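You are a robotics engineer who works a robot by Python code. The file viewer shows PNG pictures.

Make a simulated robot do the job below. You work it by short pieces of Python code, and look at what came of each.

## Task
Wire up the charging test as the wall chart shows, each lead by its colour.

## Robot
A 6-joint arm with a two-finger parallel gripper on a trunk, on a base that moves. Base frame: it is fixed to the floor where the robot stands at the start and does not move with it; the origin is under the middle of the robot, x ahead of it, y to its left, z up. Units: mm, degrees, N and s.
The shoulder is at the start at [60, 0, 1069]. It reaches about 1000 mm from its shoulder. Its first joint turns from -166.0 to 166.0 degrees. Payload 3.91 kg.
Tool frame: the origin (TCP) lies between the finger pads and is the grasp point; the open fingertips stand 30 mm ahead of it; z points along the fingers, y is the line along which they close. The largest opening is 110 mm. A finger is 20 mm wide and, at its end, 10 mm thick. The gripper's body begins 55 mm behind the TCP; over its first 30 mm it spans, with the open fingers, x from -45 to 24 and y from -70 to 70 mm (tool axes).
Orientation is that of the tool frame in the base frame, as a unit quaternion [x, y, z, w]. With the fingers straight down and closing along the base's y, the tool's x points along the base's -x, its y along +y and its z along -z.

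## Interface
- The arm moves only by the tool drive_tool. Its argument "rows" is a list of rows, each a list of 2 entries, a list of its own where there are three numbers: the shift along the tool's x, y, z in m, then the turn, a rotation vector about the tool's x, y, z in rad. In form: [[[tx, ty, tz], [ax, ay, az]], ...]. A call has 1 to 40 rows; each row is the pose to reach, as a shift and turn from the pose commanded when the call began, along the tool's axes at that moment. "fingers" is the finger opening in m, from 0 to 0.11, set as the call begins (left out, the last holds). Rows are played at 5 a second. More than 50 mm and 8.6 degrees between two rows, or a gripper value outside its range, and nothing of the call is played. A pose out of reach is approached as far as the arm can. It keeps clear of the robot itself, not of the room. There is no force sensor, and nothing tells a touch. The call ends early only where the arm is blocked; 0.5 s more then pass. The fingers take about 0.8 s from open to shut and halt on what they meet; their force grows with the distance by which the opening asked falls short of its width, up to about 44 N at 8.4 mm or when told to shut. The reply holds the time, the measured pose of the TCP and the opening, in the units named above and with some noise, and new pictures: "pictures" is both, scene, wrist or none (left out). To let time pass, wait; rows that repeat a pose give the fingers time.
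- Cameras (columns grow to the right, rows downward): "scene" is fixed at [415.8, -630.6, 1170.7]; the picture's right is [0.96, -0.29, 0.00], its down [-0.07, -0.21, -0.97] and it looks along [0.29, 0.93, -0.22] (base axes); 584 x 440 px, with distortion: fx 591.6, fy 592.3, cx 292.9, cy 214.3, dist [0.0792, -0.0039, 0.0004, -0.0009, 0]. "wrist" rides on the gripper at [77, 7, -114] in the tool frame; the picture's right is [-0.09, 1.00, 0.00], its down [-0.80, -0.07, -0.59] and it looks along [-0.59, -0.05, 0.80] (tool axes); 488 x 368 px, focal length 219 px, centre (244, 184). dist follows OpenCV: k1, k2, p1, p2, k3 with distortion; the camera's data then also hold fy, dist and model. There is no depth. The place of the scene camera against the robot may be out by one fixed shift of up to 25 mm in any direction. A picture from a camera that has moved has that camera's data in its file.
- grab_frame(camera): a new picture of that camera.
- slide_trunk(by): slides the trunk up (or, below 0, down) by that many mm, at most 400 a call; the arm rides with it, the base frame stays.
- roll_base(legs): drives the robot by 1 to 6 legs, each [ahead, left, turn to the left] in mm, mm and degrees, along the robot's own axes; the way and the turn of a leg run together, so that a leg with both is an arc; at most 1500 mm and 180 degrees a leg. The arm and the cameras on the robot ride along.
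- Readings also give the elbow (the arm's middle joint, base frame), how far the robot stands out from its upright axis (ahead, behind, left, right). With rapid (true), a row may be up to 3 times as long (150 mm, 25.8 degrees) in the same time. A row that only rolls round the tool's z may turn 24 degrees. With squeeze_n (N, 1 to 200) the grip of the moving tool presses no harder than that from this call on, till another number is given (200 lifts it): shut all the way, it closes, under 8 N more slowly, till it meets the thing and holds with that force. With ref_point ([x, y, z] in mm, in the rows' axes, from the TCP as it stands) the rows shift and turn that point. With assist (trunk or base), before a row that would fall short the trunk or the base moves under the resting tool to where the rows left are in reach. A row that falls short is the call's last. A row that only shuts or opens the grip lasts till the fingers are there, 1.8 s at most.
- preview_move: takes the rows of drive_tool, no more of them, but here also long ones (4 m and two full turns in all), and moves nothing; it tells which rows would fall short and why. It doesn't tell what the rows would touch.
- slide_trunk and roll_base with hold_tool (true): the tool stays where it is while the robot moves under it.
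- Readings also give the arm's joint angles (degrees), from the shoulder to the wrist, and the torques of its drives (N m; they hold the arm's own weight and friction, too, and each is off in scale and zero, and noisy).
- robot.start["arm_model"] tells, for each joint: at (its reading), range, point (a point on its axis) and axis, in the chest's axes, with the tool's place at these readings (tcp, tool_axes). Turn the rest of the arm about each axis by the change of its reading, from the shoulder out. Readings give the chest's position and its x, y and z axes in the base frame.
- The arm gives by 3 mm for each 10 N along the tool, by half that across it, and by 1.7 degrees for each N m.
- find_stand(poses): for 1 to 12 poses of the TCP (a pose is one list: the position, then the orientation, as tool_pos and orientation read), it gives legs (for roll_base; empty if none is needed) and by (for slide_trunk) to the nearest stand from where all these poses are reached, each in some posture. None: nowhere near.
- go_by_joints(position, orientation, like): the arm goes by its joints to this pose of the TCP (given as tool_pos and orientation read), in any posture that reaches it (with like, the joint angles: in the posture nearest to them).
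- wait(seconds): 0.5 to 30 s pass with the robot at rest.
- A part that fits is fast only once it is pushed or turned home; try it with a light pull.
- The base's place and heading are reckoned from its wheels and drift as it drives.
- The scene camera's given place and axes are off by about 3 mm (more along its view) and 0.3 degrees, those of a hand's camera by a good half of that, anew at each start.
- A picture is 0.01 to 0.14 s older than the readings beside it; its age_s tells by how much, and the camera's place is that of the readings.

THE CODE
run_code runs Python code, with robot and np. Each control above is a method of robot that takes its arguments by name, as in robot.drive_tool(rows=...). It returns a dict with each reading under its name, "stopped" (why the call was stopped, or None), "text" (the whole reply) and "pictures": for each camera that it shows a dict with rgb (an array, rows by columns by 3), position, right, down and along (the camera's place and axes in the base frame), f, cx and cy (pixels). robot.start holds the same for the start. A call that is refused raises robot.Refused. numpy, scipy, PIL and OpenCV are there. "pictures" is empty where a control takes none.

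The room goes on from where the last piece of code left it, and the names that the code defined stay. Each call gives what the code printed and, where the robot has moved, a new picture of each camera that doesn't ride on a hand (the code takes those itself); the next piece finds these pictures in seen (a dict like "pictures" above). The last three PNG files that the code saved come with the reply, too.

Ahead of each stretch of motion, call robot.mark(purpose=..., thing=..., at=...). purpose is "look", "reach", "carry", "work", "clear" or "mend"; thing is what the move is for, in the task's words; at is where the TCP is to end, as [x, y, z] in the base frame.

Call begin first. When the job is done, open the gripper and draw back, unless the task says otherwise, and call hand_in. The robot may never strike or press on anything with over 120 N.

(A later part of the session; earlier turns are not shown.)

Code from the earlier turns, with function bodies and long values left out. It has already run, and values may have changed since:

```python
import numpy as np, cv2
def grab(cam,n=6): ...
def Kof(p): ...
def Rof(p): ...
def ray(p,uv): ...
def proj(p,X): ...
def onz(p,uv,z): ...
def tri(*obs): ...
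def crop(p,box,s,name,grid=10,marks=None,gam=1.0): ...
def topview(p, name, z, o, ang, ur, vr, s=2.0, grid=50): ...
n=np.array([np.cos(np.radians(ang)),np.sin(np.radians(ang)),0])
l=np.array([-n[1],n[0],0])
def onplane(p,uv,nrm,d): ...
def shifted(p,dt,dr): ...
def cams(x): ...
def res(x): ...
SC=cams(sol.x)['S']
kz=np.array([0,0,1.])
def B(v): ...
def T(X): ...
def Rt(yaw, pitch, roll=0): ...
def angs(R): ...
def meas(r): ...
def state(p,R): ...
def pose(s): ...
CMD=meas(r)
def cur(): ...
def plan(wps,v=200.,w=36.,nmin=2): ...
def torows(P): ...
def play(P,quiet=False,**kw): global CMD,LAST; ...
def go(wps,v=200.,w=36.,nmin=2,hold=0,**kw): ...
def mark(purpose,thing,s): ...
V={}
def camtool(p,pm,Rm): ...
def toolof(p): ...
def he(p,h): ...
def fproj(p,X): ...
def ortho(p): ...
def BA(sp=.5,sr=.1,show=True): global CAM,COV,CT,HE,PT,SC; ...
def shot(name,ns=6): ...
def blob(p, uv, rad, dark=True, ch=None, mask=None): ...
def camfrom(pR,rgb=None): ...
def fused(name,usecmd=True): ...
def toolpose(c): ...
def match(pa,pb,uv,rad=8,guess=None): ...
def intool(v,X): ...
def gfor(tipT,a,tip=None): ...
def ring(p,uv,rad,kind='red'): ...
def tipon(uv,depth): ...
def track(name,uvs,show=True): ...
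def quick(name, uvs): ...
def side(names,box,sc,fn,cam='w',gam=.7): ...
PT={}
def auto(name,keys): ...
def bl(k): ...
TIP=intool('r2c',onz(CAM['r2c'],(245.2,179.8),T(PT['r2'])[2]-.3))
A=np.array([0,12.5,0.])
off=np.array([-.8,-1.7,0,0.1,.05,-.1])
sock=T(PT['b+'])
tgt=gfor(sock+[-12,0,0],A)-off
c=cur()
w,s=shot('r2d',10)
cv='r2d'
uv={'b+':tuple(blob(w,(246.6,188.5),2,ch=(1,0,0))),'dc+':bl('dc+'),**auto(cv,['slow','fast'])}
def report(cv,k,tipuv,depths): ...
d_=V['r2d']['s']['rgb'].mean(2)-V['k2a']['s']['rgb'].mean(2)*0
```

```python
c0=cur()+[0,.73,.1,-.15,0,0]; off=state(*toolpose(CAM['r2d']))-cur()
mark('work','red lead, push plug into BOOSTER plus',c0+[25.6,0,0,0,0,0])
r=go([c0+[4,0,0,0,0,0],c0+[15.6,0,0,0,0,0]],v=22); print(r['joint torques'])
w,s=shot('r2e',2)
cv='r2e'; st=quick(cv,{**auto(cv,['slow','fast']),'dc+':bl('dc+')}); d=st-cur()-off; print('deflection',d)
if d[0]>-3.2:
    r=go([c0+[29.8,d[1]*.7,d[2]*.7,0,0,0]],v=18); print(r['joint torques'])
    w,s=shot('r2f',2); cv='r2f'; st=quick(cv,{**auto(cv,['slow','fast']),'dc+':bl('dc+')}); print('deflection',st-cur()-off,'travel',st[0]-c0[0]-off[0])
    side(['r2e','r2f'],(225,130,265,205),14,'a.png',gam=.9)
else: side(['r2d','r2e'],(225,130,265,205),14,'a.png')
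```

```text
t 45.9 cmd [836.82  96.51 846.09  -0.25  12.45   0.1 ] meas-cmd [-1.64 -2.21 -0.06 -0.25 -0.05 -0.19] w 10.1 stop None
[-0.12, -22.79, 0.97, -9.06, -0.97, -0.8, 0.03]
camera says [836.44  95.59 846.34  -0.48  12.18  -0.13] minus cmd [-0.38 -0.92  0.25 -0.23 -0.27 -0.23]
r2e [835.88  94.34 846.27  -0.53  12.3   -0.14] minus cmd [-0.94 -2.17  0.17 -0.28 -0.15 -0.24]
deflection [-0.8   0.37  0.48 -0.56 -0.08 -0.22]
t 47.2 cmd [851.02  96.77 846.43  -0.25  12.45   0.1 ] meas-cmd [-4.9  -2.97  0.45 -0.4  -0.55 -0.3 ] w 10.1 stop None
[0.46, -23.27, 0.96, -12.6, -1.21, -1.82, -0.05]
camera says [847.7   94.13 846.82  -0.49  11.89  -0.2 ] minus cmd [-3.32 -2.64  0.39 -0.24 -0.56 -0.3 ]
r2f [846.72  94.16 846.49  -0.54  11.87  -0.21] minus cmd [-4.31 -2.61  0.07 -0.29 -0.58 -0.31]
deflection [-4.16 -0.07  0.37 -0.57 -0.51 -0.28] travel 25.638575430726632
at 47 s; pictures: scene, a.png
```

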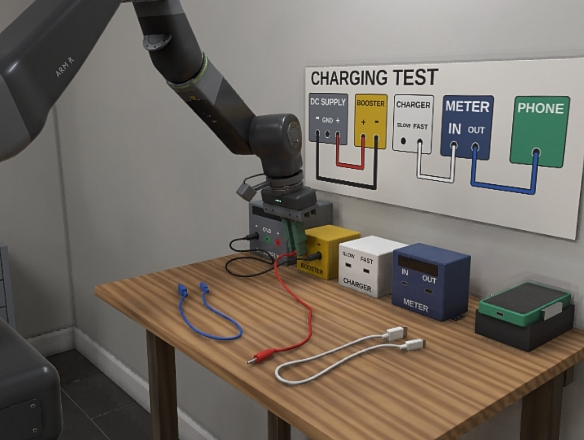

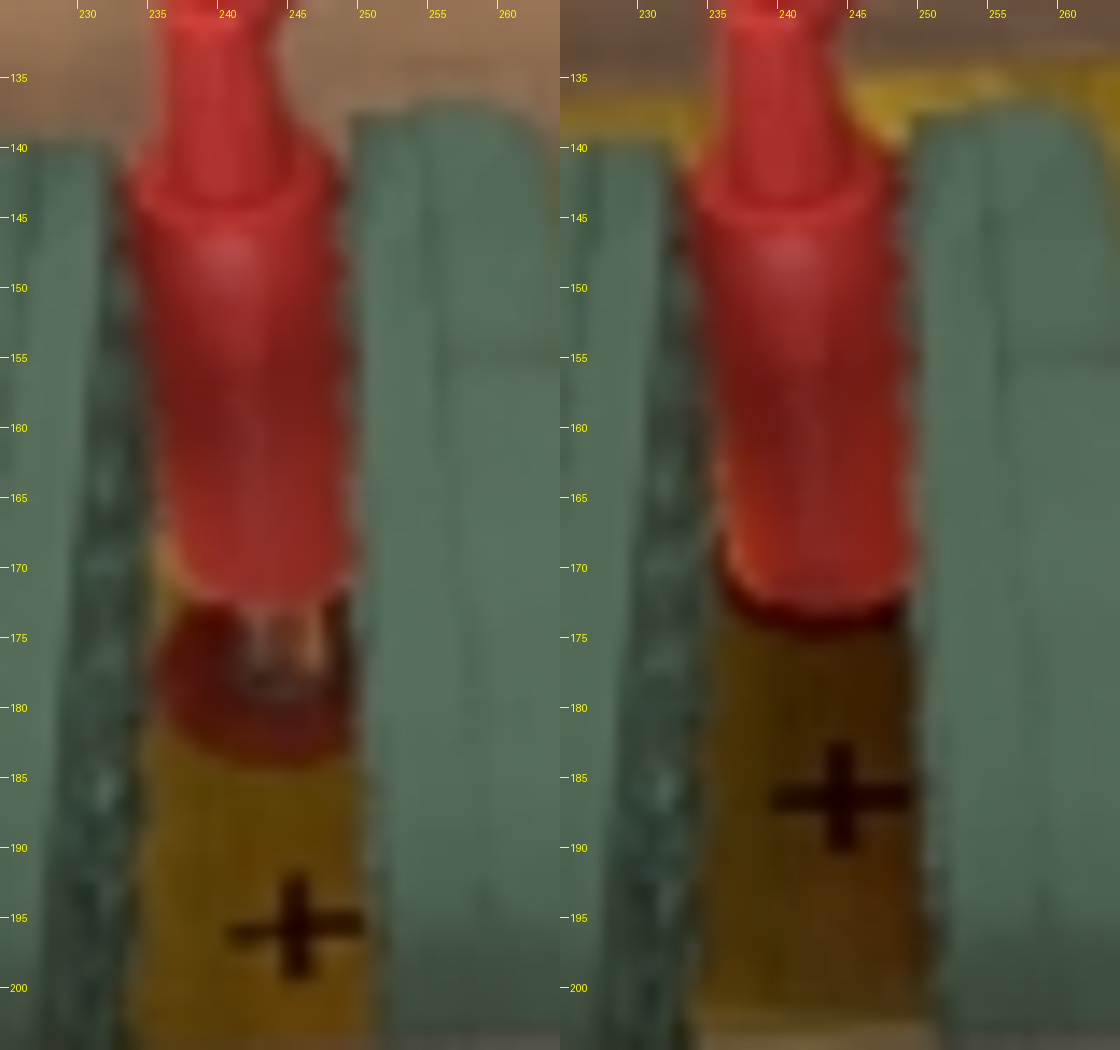

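```python
mark('work','red lead, light pull on plug',cur()+[-5.2,0,0,0,0,0])
r=go([cur()+[-5.2,0,0,0,0,0]],v=14); print(r['joint torques'])
w,s=shot('r2g',8); cv='r2g'; st=quick(cv,{**auto(cv,['slow','fast']),'dc+':bl('dc+')})
topview(s,'b.png',806,(0,0),23.7,(500,900),(-430,320),1.9)
crop(s,(235,335,295,380),20,'a.png',grid=5)
```

```text
t 48.0 cmd [845.82  96.77 846.43  -0.25  12.45   0.1 ] meas-cmd [ 0.28 -2.99  0.03 -0.37  0.18 -0.22] w 10.1 stop None
[-1.96, -22.1, 0.92, -5.3, -0.17, 0.75, 0.01]
camera says [846.69  93.88 846.81  -0.5   12.65  -0.18] minus cmd [ 0.87 -2.89  0.38 -0.25  0.2  -0.28]
r2g [846.64  94.16 846.18  -0.51  12.63  -0.14] minus cmd [ 0.82 -2.62 -0.25 -0.26  0.18 -0.24]
at 48 s; pictures: scene, b.png, a.png
```

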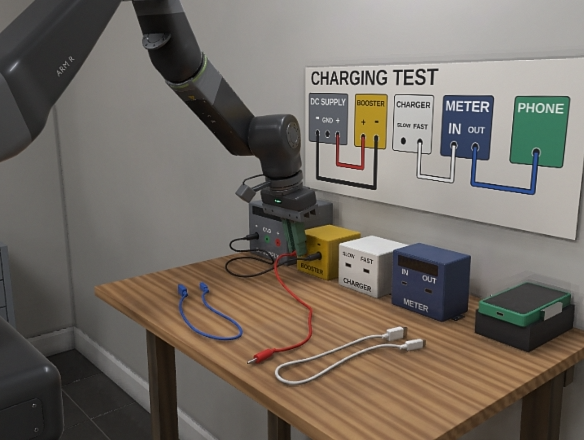

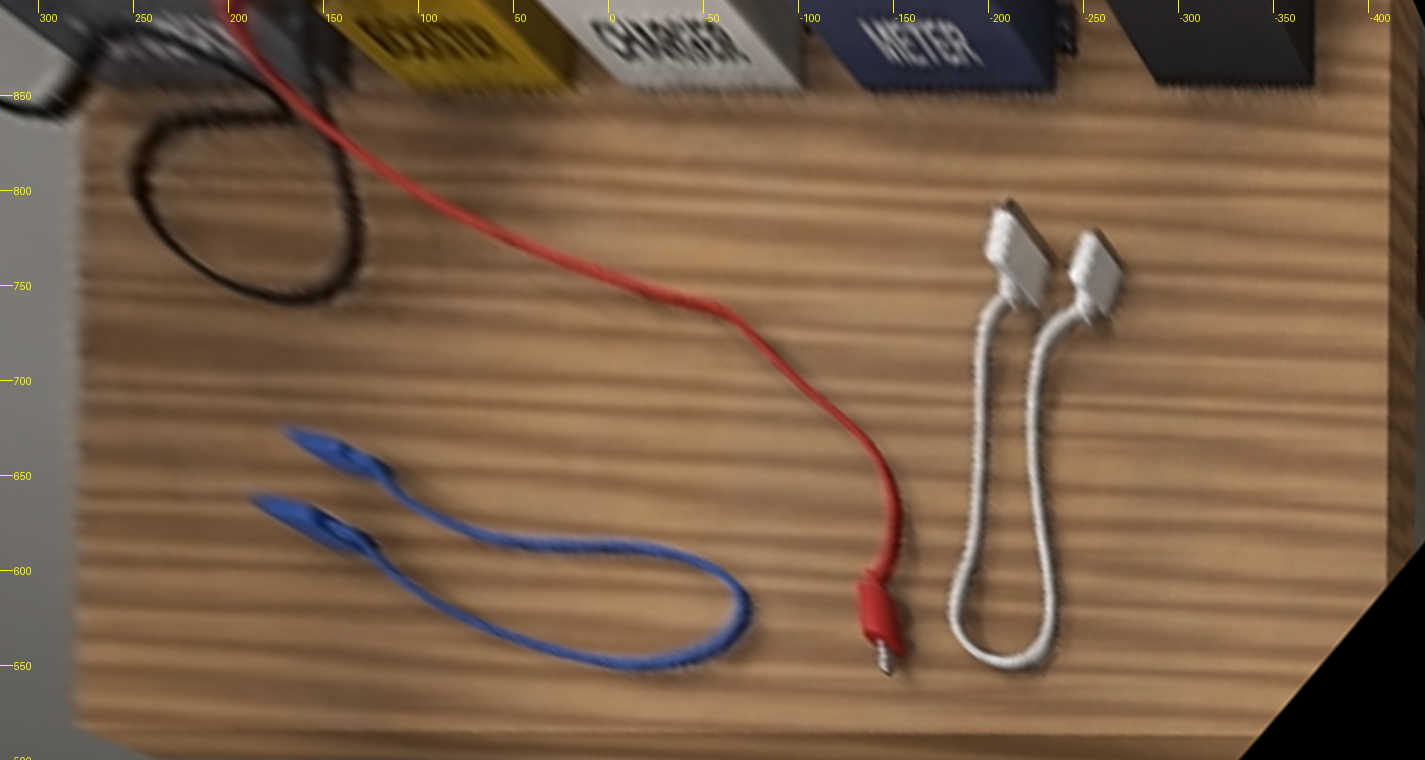

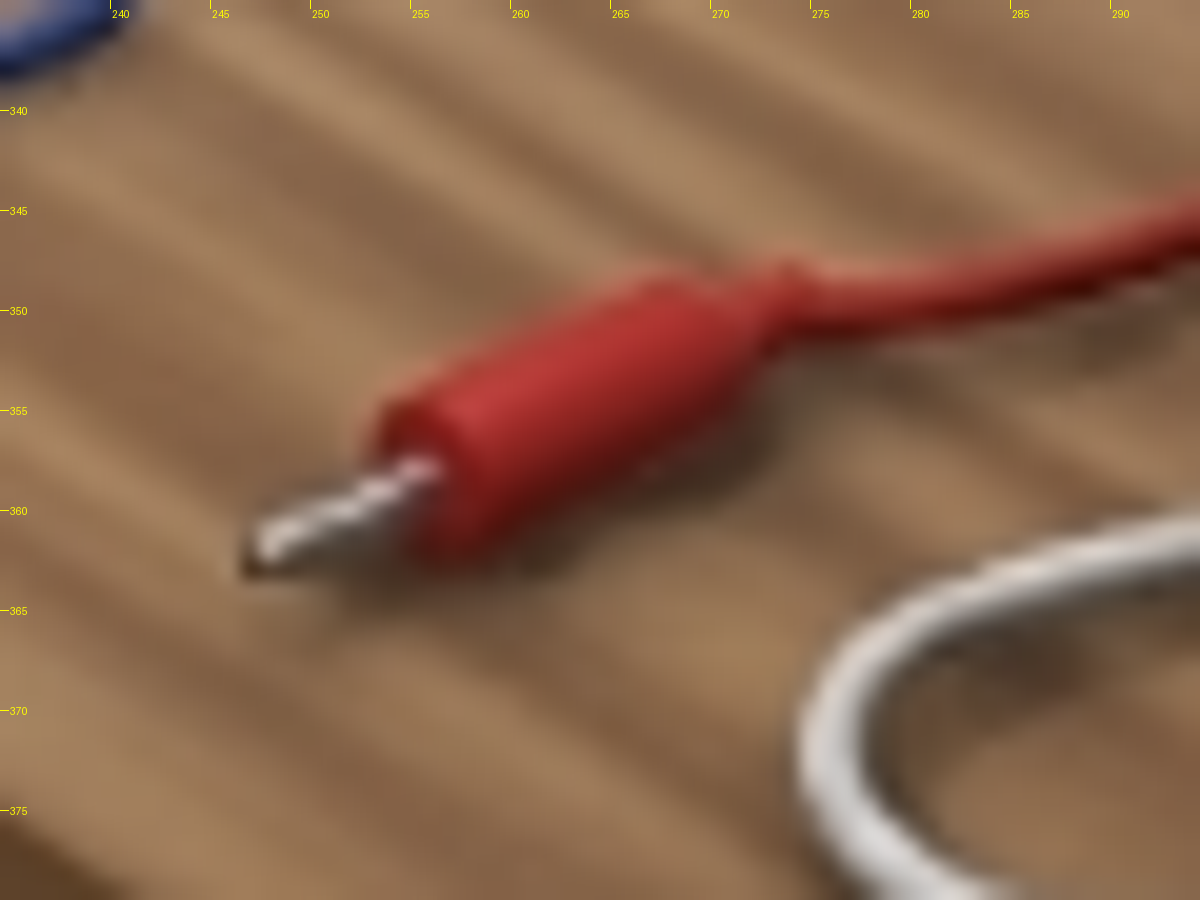

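```python
a=T(onz(SC,(247.6,362.3),805)); b=T(onz(SC,(274,349.6),808)); d=a-b; yaw=np.degrees(np.arctan2(d[1],d[0])); print(a,b,yaw,np.linalg.norm(d))
if yaw>0: yaw-=360
g=a-31*d/np.linalg.norm(d)
def unwrap(s,ref):
    s=np.array(s,float); s[3]+=360*np.round((ref-s[3])/360); return s
tgt=np.array([g[0],g[1],850,yaw,12,0])-np.array([-1.5,-1.5,0,0,0,0])
c=cur(); wps=[c+[-4,0,30,0,0,0],[790,50,900,-35,12,0],[640,-110,895,-135,12,0],tgt]
P=plan(wps,v=190,w=40); print(len(P)); print(robot.preview_move(rows=torows(P))['text'])
```

```text
[ 548.12 -144.59  805.  ] [ 594.03 -143.59  808.  ] -178.7603973436366 46.022990997393634
35
every row is in reach
at 48 s; pictures: scene
```

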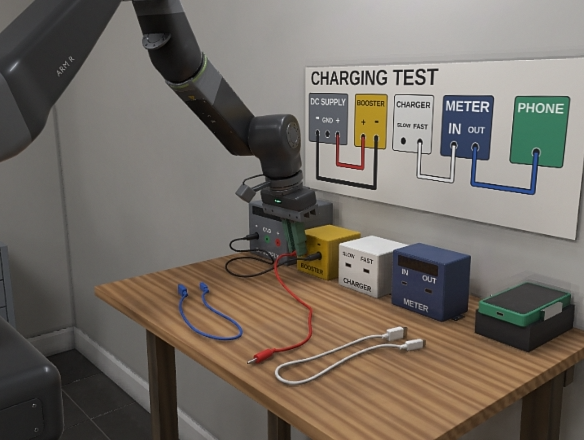

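```python
tgt[3]=-175; wps[-1]=tgt
mark('clear','red lead, first plug',c+[-15,0,50,0,0,0])
play([CMD],fingers=27)
mark('reach','red lead, second plug',tgt)
r=go(wps,v=190,w=42); print(r['joint angles'])
w,s=shot('r1a'); crop(w,(190,60,300,180),9,'a.png',grid=5,gam=.9)
crop(s,(235,320,295,380),16,'b.png',grid=5)
```

```text
t 49.6 cmd [845.82  96.77 846.43  -0.25  12.45   0.1 ] meas-cmd [-2.1  -2.57 -1.36 -0.13  0.3  -0.27] w 27.4 stop None
t 57.6 cmd [ 580.55 -142.42  850.   -175.     12.      0.  ] meas-cmd [-0.81 -3.55  2.42  0.09  0.25  0.17] w 27.4 stop None
[6.8, 46.2, 0.0, 100.0, -3.4, 45.8, 171.4]
camera says [ 579.57 -144.5   852.2  -174.86   12.18    0.12] minus cmd [-0.98 -2.08  2.2   0.14  0.18  0.12]
at 58 s; pictures: scene, a.png, b.png
```

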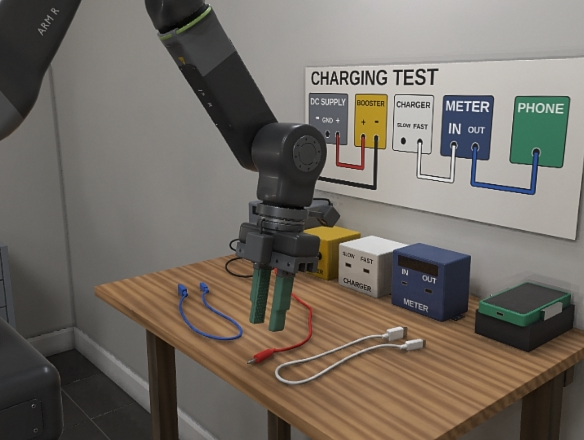

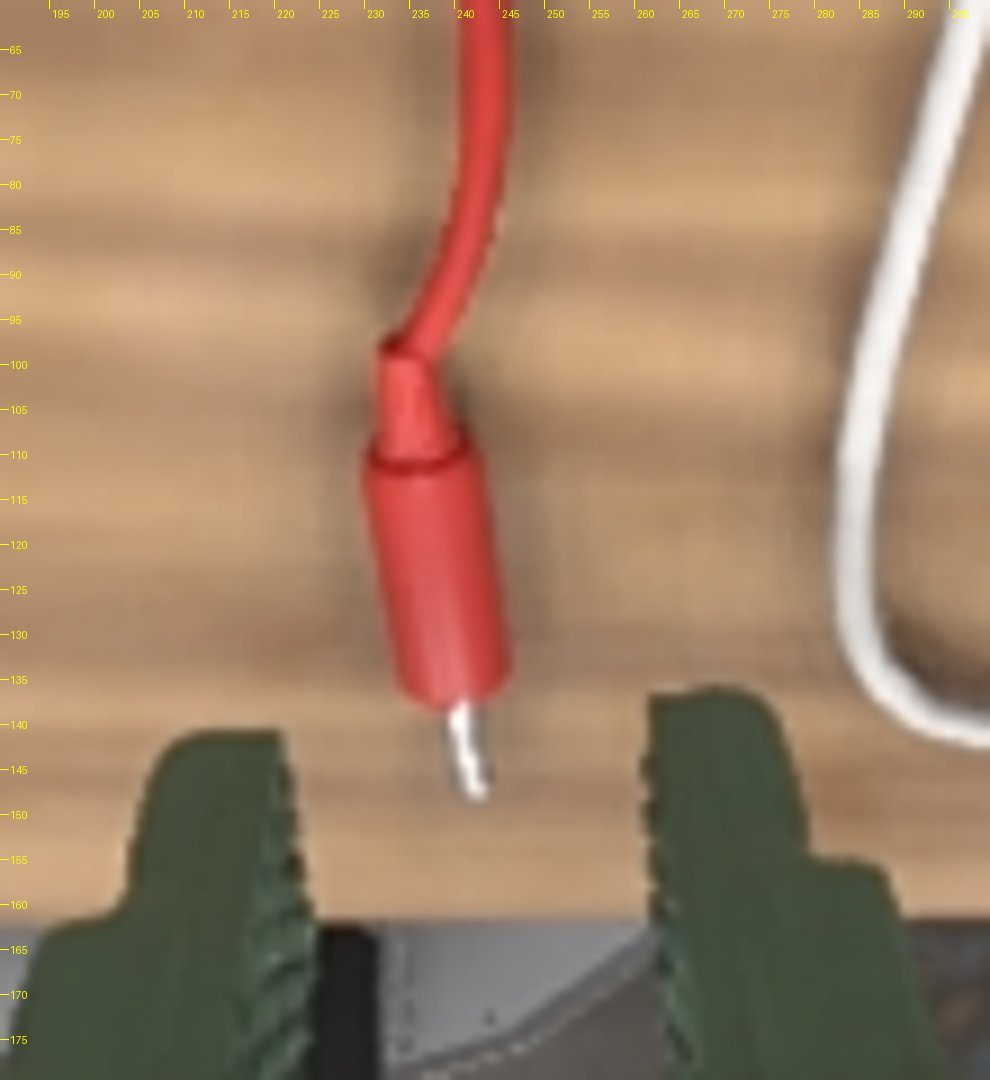

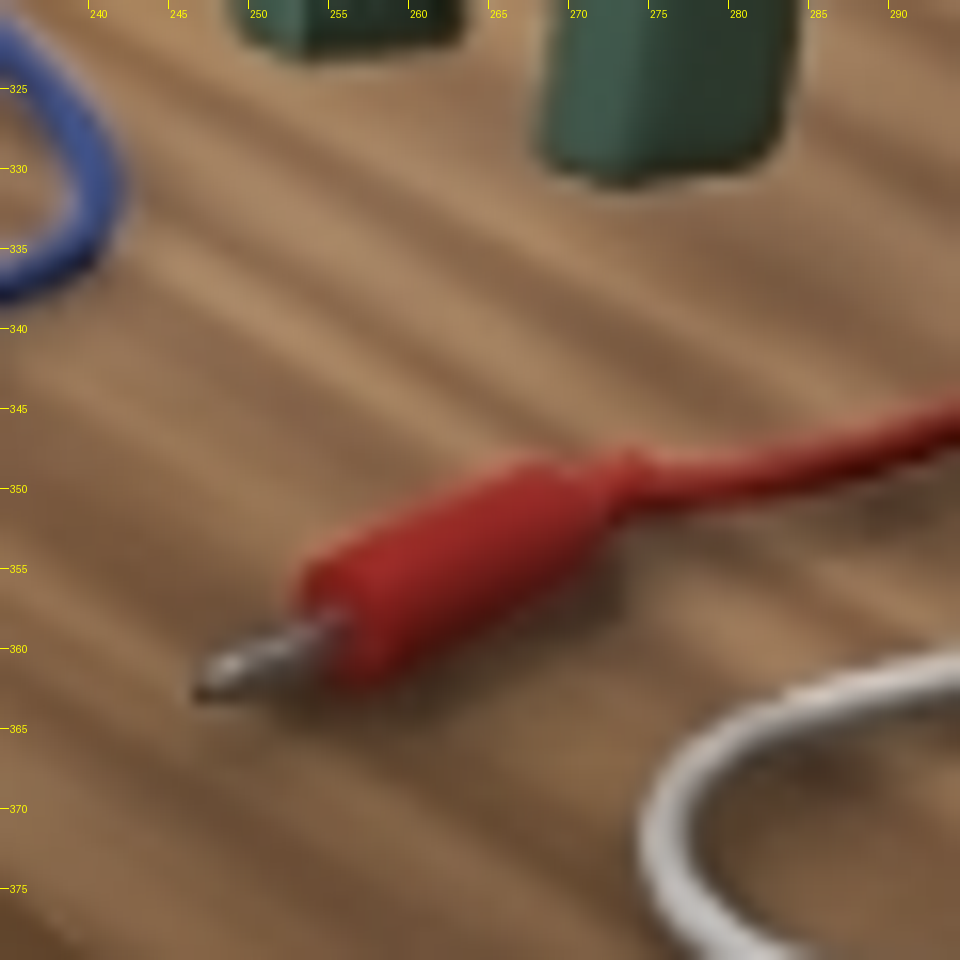

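```python
c=he(fused('r1a',False),HE); CAM['r1a']=c
a,e1=tri((c,(242.3,147.0)),(SC,(248.2,361.9))); b,e2=tri((c,(234.0,98.2)),(SC,(274.3,349.8)))
a=T(a);b=T(b); print(a,e1,b,e2); d=a-b; print('yaw',np.degrees(np.arctan2(d[1],d[0])),'tilt',np.degrees(np.arcsin(d[2]/np.linalg.norm(d))),np.linalg.norm(d))
for zc in(806.3,):
    P_={k:T(onz(c,u,z)) for k,(u,z) in {'tip':((242.4,148.6),zc),'end':((234.0,98.2),zc),'front':((240.3,138.3),zc+5),'rear':((235.8,112.3),zc+5.3)}.items()}; print(P_)
    d=P_['tip']-P_['end']; yaw=np.degrees(np.arctan2(d[1],d[0])); print(yaw)
print(state(*toolpose(c))-cur())
```

```text
[ 547.84 -146.27  806.32] [0.0, 0.0] [ 597.37 -139.75  805.34] [0.2, 0.2]
yaw -172.50206711216182 tilt 1.1283799513827097 49.97018116327273
{'tip': array([ 545.78, -146.33,  806.3 ]), 'end': array([ 597.69, -139.61,  806.3 ]), 'front': array([ 561.93, -144.34,  811.3 ]), 'rear': array([ 588.29, -140.85,  811.6 ])}
-172.6223152254066
[-0.89 -2.81  2.31  0.12  0.22  0.15]
at 58 s; pictures: none, as the robot has not moved
```

```python
off=state(*toolpose(c))-cur(); u=d/np.linalg.norm(d); g=P_['front']-16.3*u
tgt=np.array([g[0],g[1],805.3,yaw,12,0])-off
mark('reach','red lead, second plug',tgt)
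r=go([tgt+[0,0,15,0,0,0],tgt],v=70,fingers=23)
w,s=shot('r1b',2)
r=play([CMD],fingers=0); w,s=shot('r1c',4); print(r['joint torques'])
side(['r1b','r1c'],(220,120,270,200),12,'a.png',gam=.9)
```

```text
t 59.0 cmd [ 578.98 -139.43  802.99 -172.74   11.78   -0.15] meas-cmd [-2.16 -2.13  0.48 -0.06  0.02  0.22] w 23.3 stop None
camera says [ 579.05 -140.46  806.57 -172.98   11.72    0.08] minus cmd [ 0.07 -1.03  3.58 -0.24 -0.07  0.23]
t 59.8 cmd [ 578.98 -139.43  802.99 -172.74   11.78   -0.15] meas-cmd [-1.82  0.13  1.68 -0.06  0.02  0.22] w 10.6 stop None
camera says [ 579.02 -139.79  804.58 -172.85   11.77   -0.02] minus cmd [ 0.04 -0.36  1.59 -0.11 -0.01  0.13]
[0.91, -16.09, 0.99, -3.39, -0.36, -0.12, 0.0]
at 60 s; pictures: scene, a.png
```

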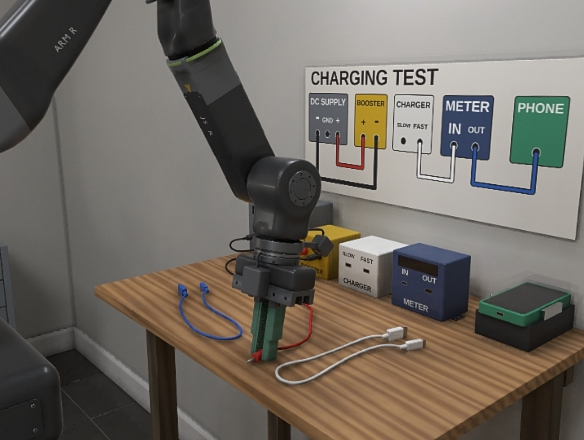

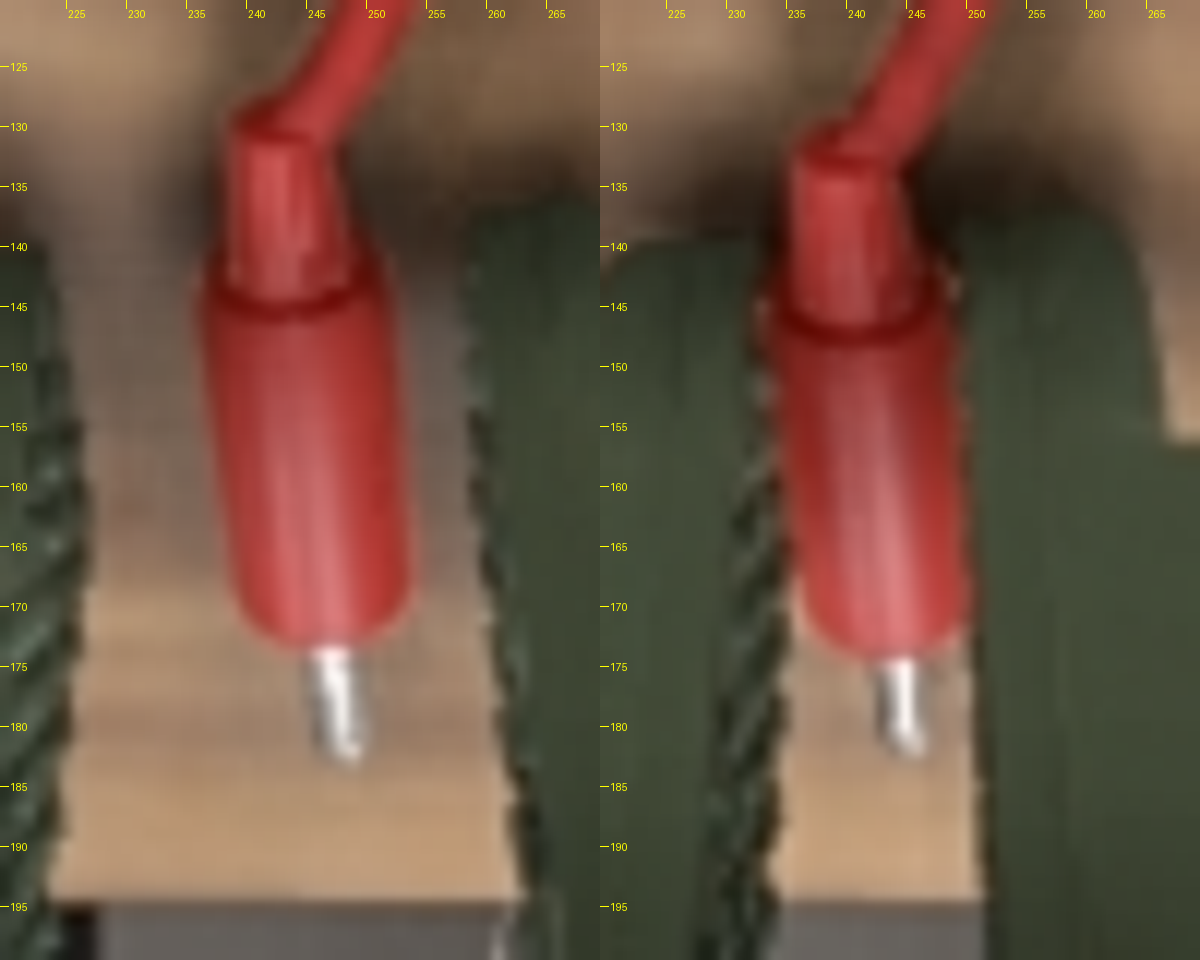

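```python
TIP=tipon((245.1,180.3),182.5); print(TIP)
A=np.array([0,15.0,0.]); off=np.array([-1,-2,0,0,0,0])
sock=T(PT['dc+']); fin=gfor(sock+[-12,0,0],A)-off
mark('carry','red lead, second plug to DC SUPPLY plus',fin+[26,0,0,0,0,0])
c=cur(); tgt=fin+[-14,0,28,0,0,0]
wps=[c+[6,2,30,6,0,0],[660,-70,890,-120,12,0],[725,90,920,-55,13,0],[770,170,905,-14,15,0],tgt]
P=plan(wps,v=170,w=42); print(len(P),robot.preview_move(rows=torows(P))['text'])
r=play(P)
w,s=shot('r1d',10); crop(w,(100,0,400,215),4,'a.png',grid=10,gam=.8,marks=np.r_[proj(w,[PT[k] for k in('dc-','dc+')])])
crop(s,(200,200,340,320),10,'b.png',grid=5,gam=.8)
```

```text
[-29.56  -0.19  33.91]
26 every row is in reach
t 66.0 cmd [808.28 180.12 871.7   -0.    15.     0.  ] meas-cmd [-1.19 -2.01 -0.78 -0.22 -0.02 -0.18] w 10.6 stop None
camera says [808.   177.52 871.61  -0.15  14.98  -0.12] minus cmd [-0.28 -2.6  -0.09 -0.15 -0.02 -0.12]
at 66 s; pictures: scene, a.png, b.png
```

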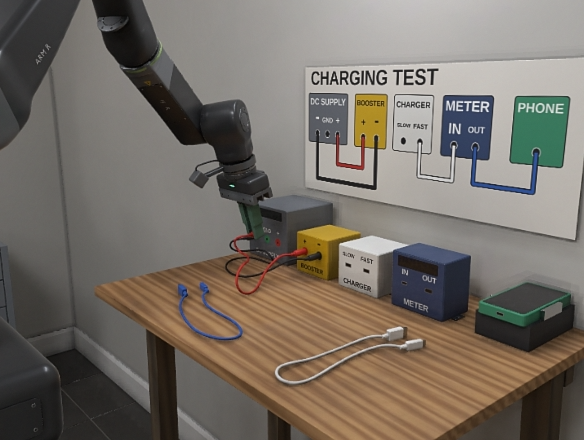

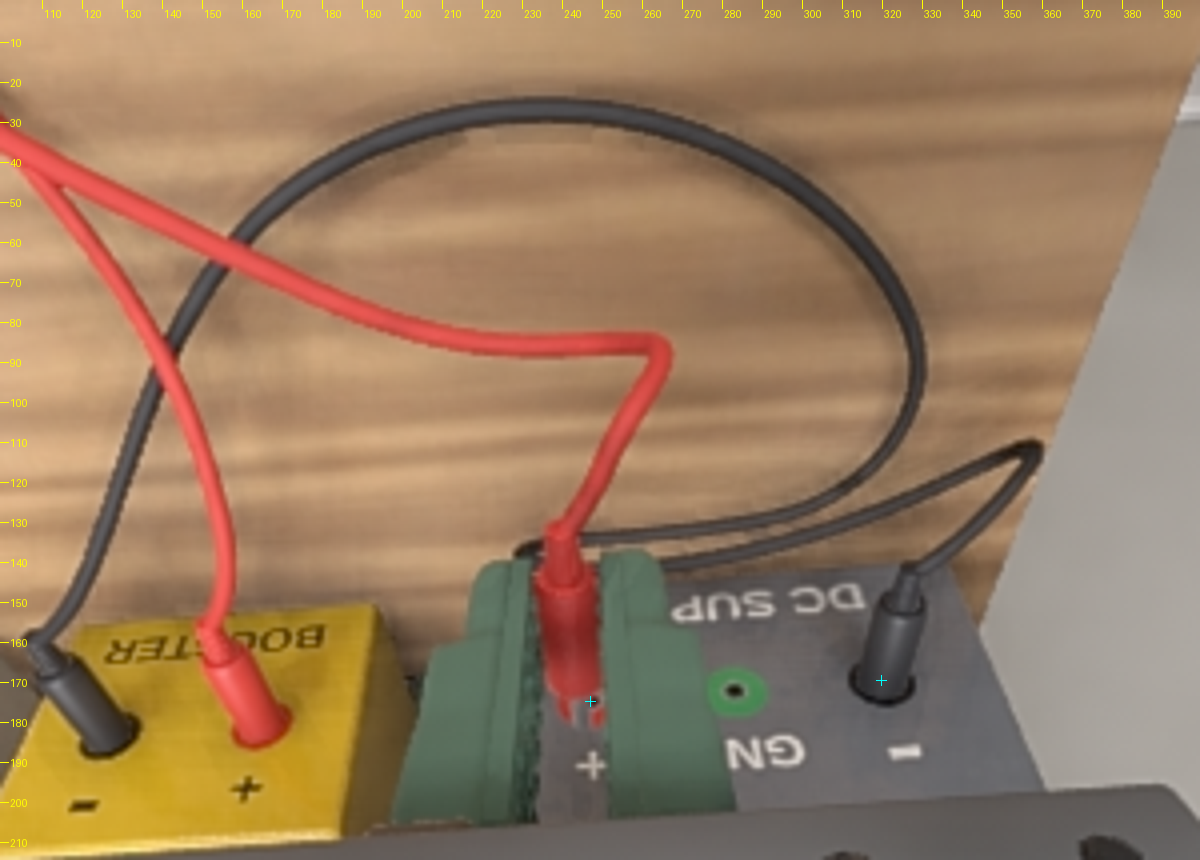

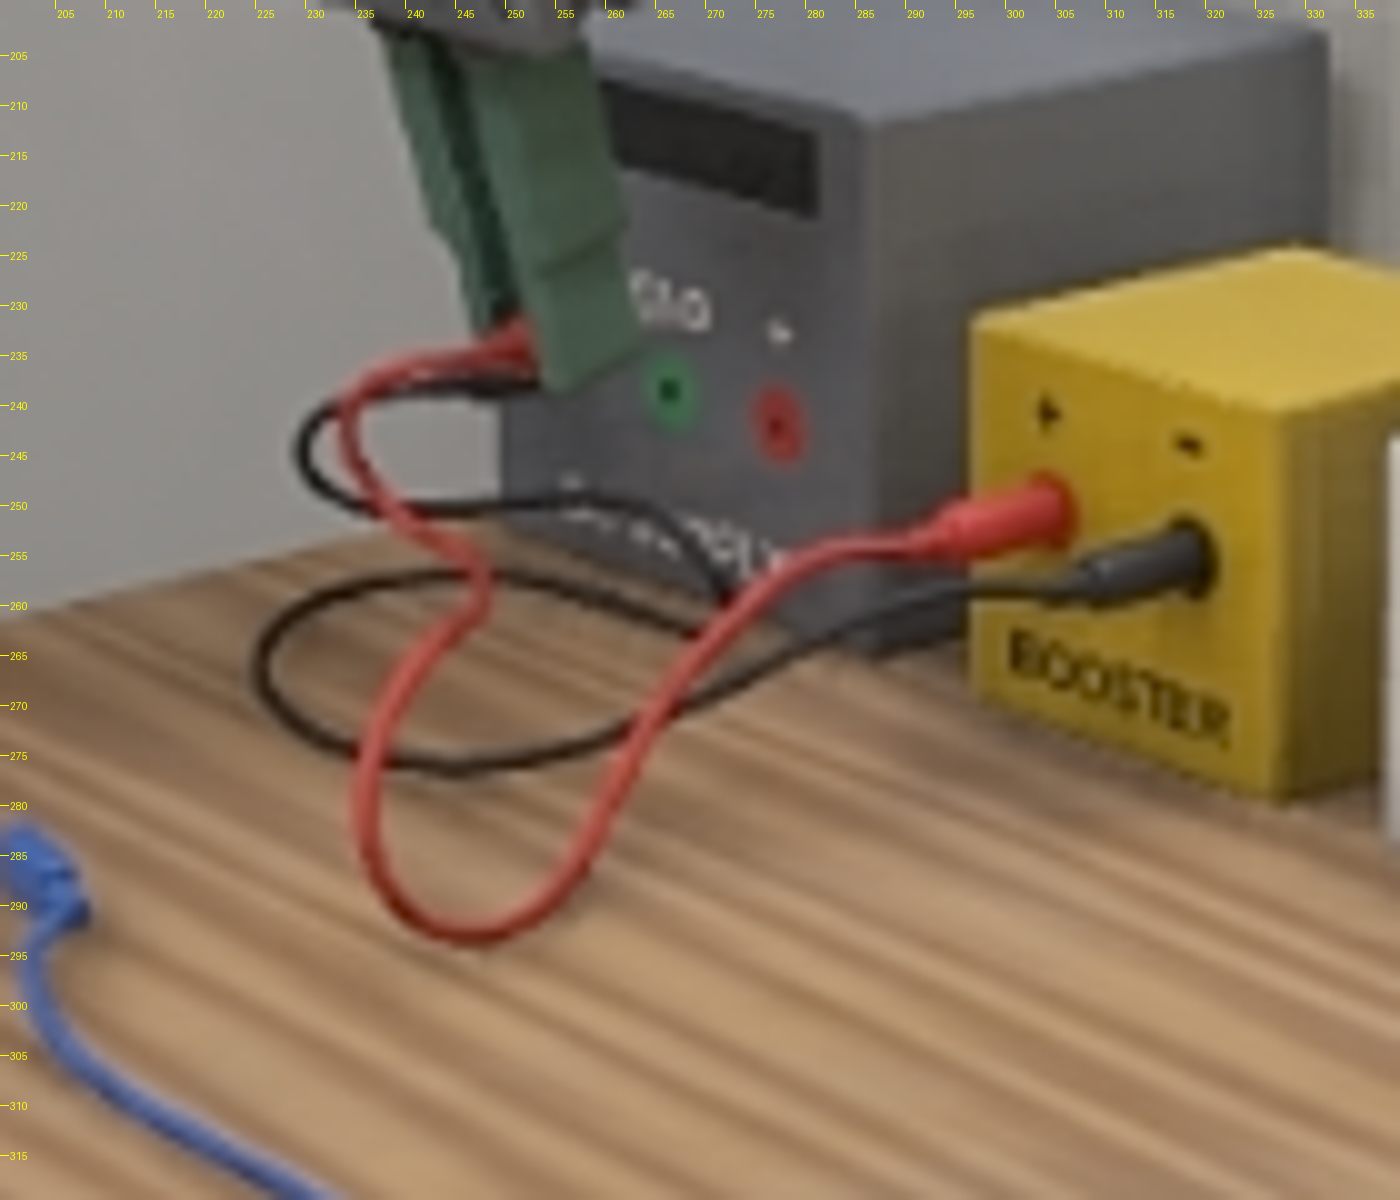

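```python
cv='r1d'; st=quick(cv,{'gnd':tuple(blob(w,proj(w,PT['gnd']),3,ch=(0,1,0)))}); off=st-cur()
fin=gfor(sock+[-12,0,0],A)-off
r=go([fin+[-5,0,4,0,0,0],fin],v=60)
w,s=shot('r1e',12); crop(w,(215,120,315,210),12,'a.png',grid=5,gam=.8,marks=np.r_[proj(w,[PT[k] for k in('gnd','dc+')])])
crop(s,(240,225,295,260),24,'b.png',grid=5,gam=.8)
```

```text
r1d [807.87 177.21 871.54  -0.23  15.01  -0.18] minus cmd [-0.41 -2.92 -0.16 -0.23  0.01 -0.18]
t 67.2 cmd [821.7  181.04 843.86   0.23  14.99   0.18] meas-cmd [-0.35 -3.43  0.24  0.01 -0.14 -0.51] w 10.6 stop None
camera says [822.44 177.84 843.65   0.32  14.84  -0.21] minus cmd [ 0.74 -3.21 -0.21  0.1  -0.15 -0.39]
at 67 s; pictures: scene, a.png, b.png
```

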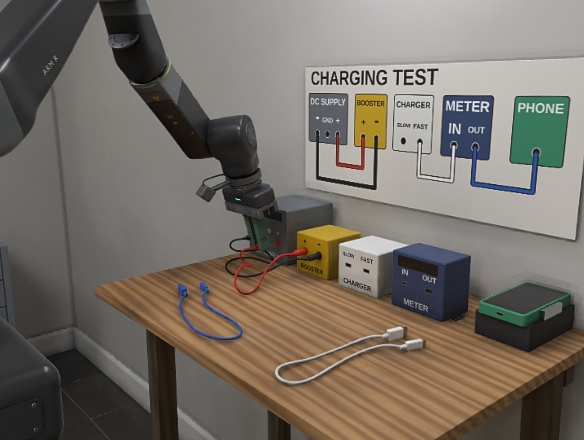

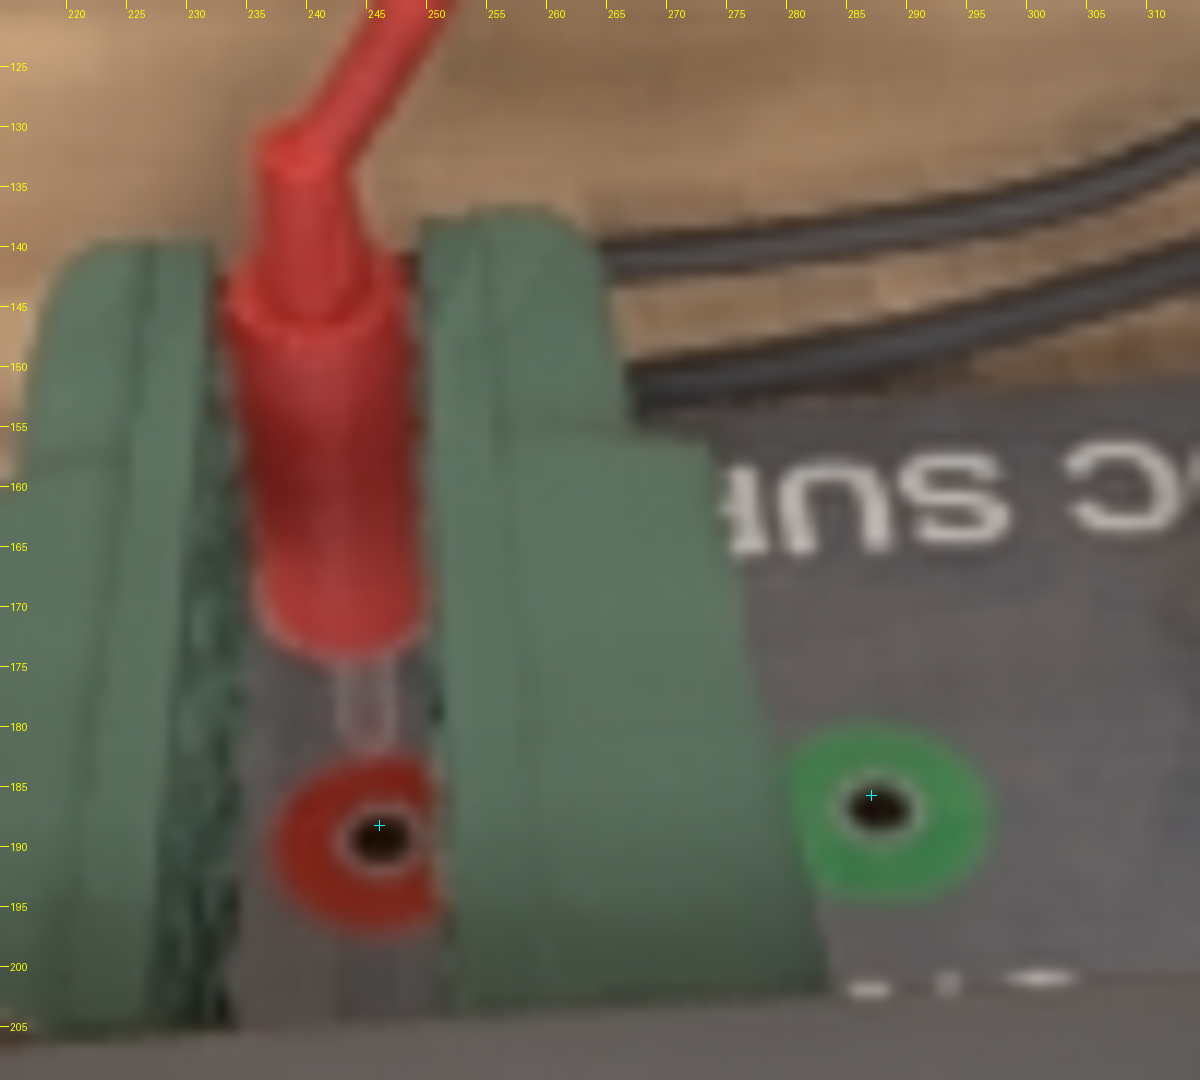

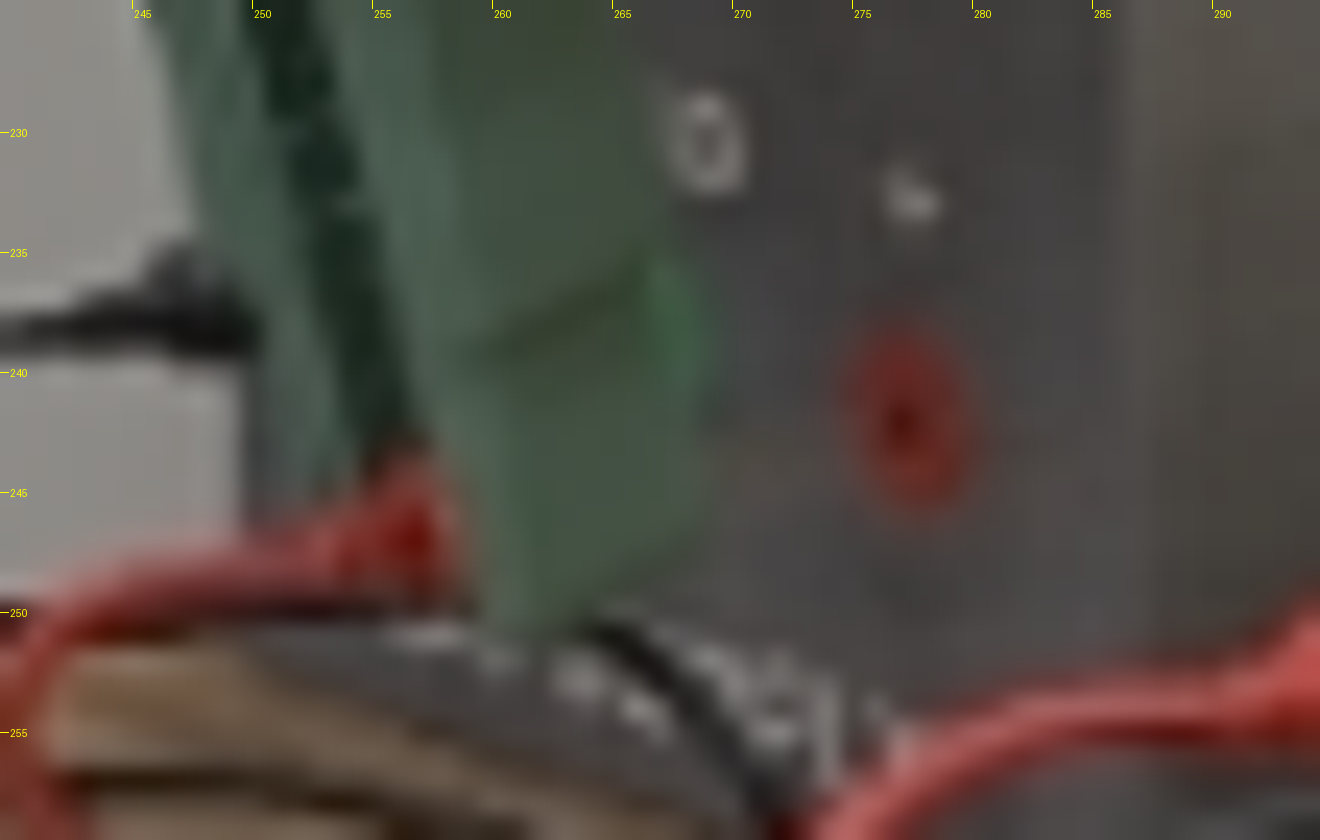

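```python
cv='r1e'; track(cv,{'dc+':tuple(blob(w,(246.2,189.4),3,ch=(1,0,0))),'gnd':tuple(blob(w,(287.8,186.9),3,ch=(0,1,0)))})
CAM['r1c']=he(fused('r1c',False),HE); t=intool('r1c',onz(CAM['r1c'],(245.1,180.3),805.7)); print('tip from grasp',t,np.linalg.norm(t-CT['position']))
X,e=tri((CAM[cv],(240.4,143.3)),(SC,(257.0,246.3))); print('rear face centre',T(X),e)
report(cv,'dc+',(245.1,180.3),(180,181.5,183,184.5))
```

```text
scene [-10.15   5.71   1.35   0.19   0.28  -0.09] HE [ 0.83  1.13 -0.1   0.05  0.19  0.06] +- [0.3  0.34 0.44 0.1  0.09 0.07] gap 0.7618022789635915 rms 0.36340681112761514
r1e [821.51 177.76 843.39   0.28  14.78  -0.27] minus cmd [-0.19 -3.28 -0.47  0.06 -0.2  -0.45]
tip from grasp [-28.03  -0.08  31.75] 179.9010845391965
rear face centre [810.65 177.51 845.77] [0.2, 0.2]
180 [-28.09  -0.08  31.83] socket minus tip [13.74  0.08 -1.02] scene [272.09 242.74] [269.8  243.27]
181.5 [-28.96  -0.15  33.06] socket minus tip [12.59  0.14 -0.06] scene [272.55 243.1 ] [270.27 243.63]
183 [-29.83  -0.21  34.28] socket minus tip [11.44  0.21  0.9 ] scene [273.02 243.46] [270.73 243.99]
184.5 [-30.69  -0.28  35.5 ] socket minus tip [10.29  0.27  1.86] scene [273.48 243.81] [271.2  244.35]
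[863.64 177.91 844.86] [277.27 242.01]
at 67 s; pictures: none, as the robot has not moved
```

```python
c0=cur()+[0,.1,-.55,0,0,0]; off=state(*toolpose(CAM['r1e']))-cur()
mark('work','red lead, push plug into DC SUPPLY plus',c0+[27.1,0,0,0,0,0])
r=go([c0+[4,0,0,0,0,0],c0+[17.1,0,0,0,0,0]],v=22); print(r['joint torques'])
w,s=shot('r1f',2)
def gn(): return {'gnd':tuple(blob(V[cv]['w'],proj(he(fused(cv,False),HE),PT['gnd']),3,ch=(0,1,0)))}
cv='r1f'; st=quick(cv,gn()); d=st-cur()-off; print('deflection',d)
if d[0]>-3.2:
    r=go([c0+[31.3,d[1]*.7,d[2]*.7,0,0,0]],v=18); print(r['joint torques'])
    w,s=shot('r1g',2); cv='r1g'; st=quick(cv,gn()); print('deflection',st-cur()-off,'travel',st[0]-c0[0]-off[0])
    side(['r1f','r1g'],(225,130,265,205),14,'a.png',gam=.8)
else: side(['r1e','r1f'],(225,130,265,205),14,'a.png')
```

```text
t 68.4 cmd [838.8  181.14 843.31   0.23  14.99   0.18] meas-cmd [-1.78 -3.51 -0.6   0.12 -0.03 -0.55] w 10.6 stop None
[2.37, -22.42, 0.97, -8.91, -1.03, -0.37, 0.04]
camera says [837.86 177.49 843.92   0.3   14.93  -0.18] minus cmd [-0.94 -3.65  0.61  0.07 -0.06 -0.36]
r1f [837.33 177.72 843.22   0.33  14.93  -0.27] minus cmd [-1.47 -3.42 -0.09  0.1  -0.05 -0.45]
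deflection [-1.28 -0.14  0.38  0.05  0.15  0.  ]
t 69.6 cmd [853.   181.04 843.58   0.23  14.99   0.18] meas-cmd [-3.75 -2.93 -0.12  0.02 -0.47 -0.44] w 10.6 stop None
[2.34, -23.68, 1.01, -12.17, -1.67, -1.57, 0.04]
camera says [848.75 177.1  843.93   0.2   14.5   -0.37] minus cmd [-4.25 -3.94  0.35 -0.02 -0.48 -0.55]
r1g [848.64 177.77 843.35   0.24  14.48  -0.31] minus cmd [-4.36 -3.27 -0.23  0.01 -0.51 -0.49]
deflection [-4.17  0.01  0.25 -0.05 -0.31 -0.04] travel 27.13203090689467
at 70 s; pictures: scene, a.png
```

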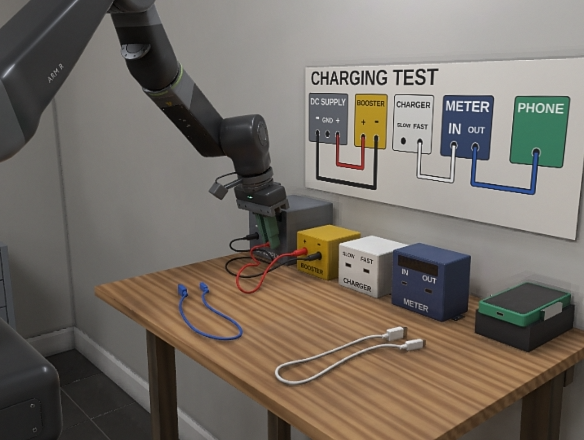

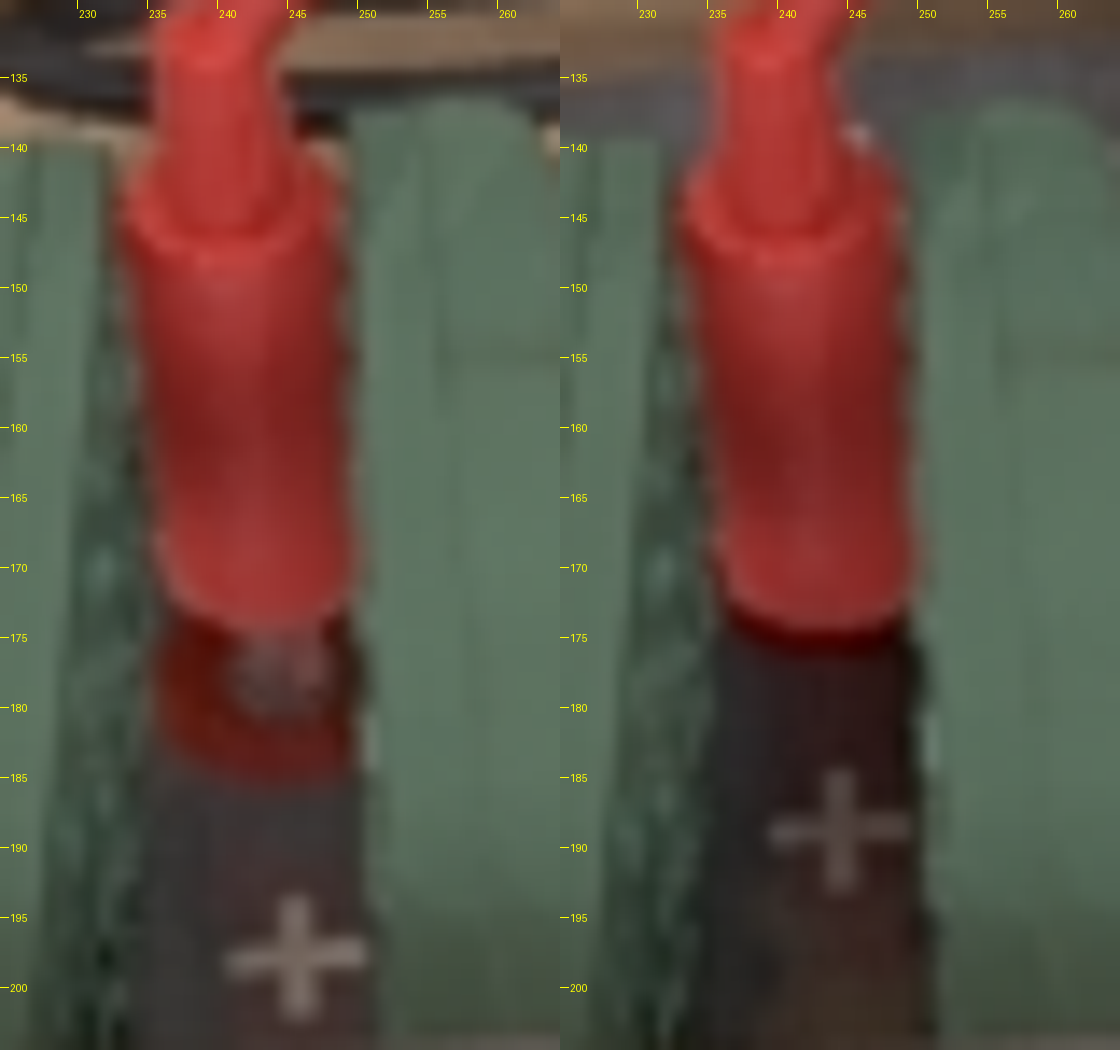

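```python
mark('work','red lead, light pull on plug',cur()+[-5.2,0,0,0,0,0])
r=go([cur()+[-5.2,0,0,0,0,0]],v=14); print(r['joint torques'])
w,s=shot('r1h',8); cv='r1h'; st=quick(cv,gn()); c={**CAM[cv],'rgb':w['rgb']}
def plugmarks(k,back=0):
    X=PT[k]-back*n; out=[]
    for a,rad in((0,5.5),(-26.5,5.5)):
        out+=[X+a*n+rad*(np.cos(t)*l+np.sin(t)*kz) for t in np.radians([0,45,90,135,180])]
    return out
crop(c,(300,105,380,185),14,'a.png',grid=5,gam=.6,marks=proj(c,plugmarks('dc-')))
crop(c,(60,130,180,205),11,'b.png',grid=5,gam=.7,marks=proj(c,plugmarks('b-')+plugmarks('b+')))
```

```text
t 70.4 cmd [847.8  181.04 843.58   0.23  14.99   0.18] meas-cmd [ 1.43 -2.88 -0.35 -0.22  0.09 -0.53] w 10.6 stop None
[-2.02, -23.87, 0.9, -6.65, -0.34, 0.49, 0.0]
camera says [847.82 178.08 842.25   0.07  15.05  -0.21] minus cmd [ 0.02 -2.96 -1.33 -0.15  0.06 -0.39]
r1h [848.7  177.93 842.89   0.03  15.08  -0.28] minus cmd [ 0.9  -3.11 -0.69 -0.2   0.09 -0.46]
at 70 s; pictures: scene, a.png, b.png
```

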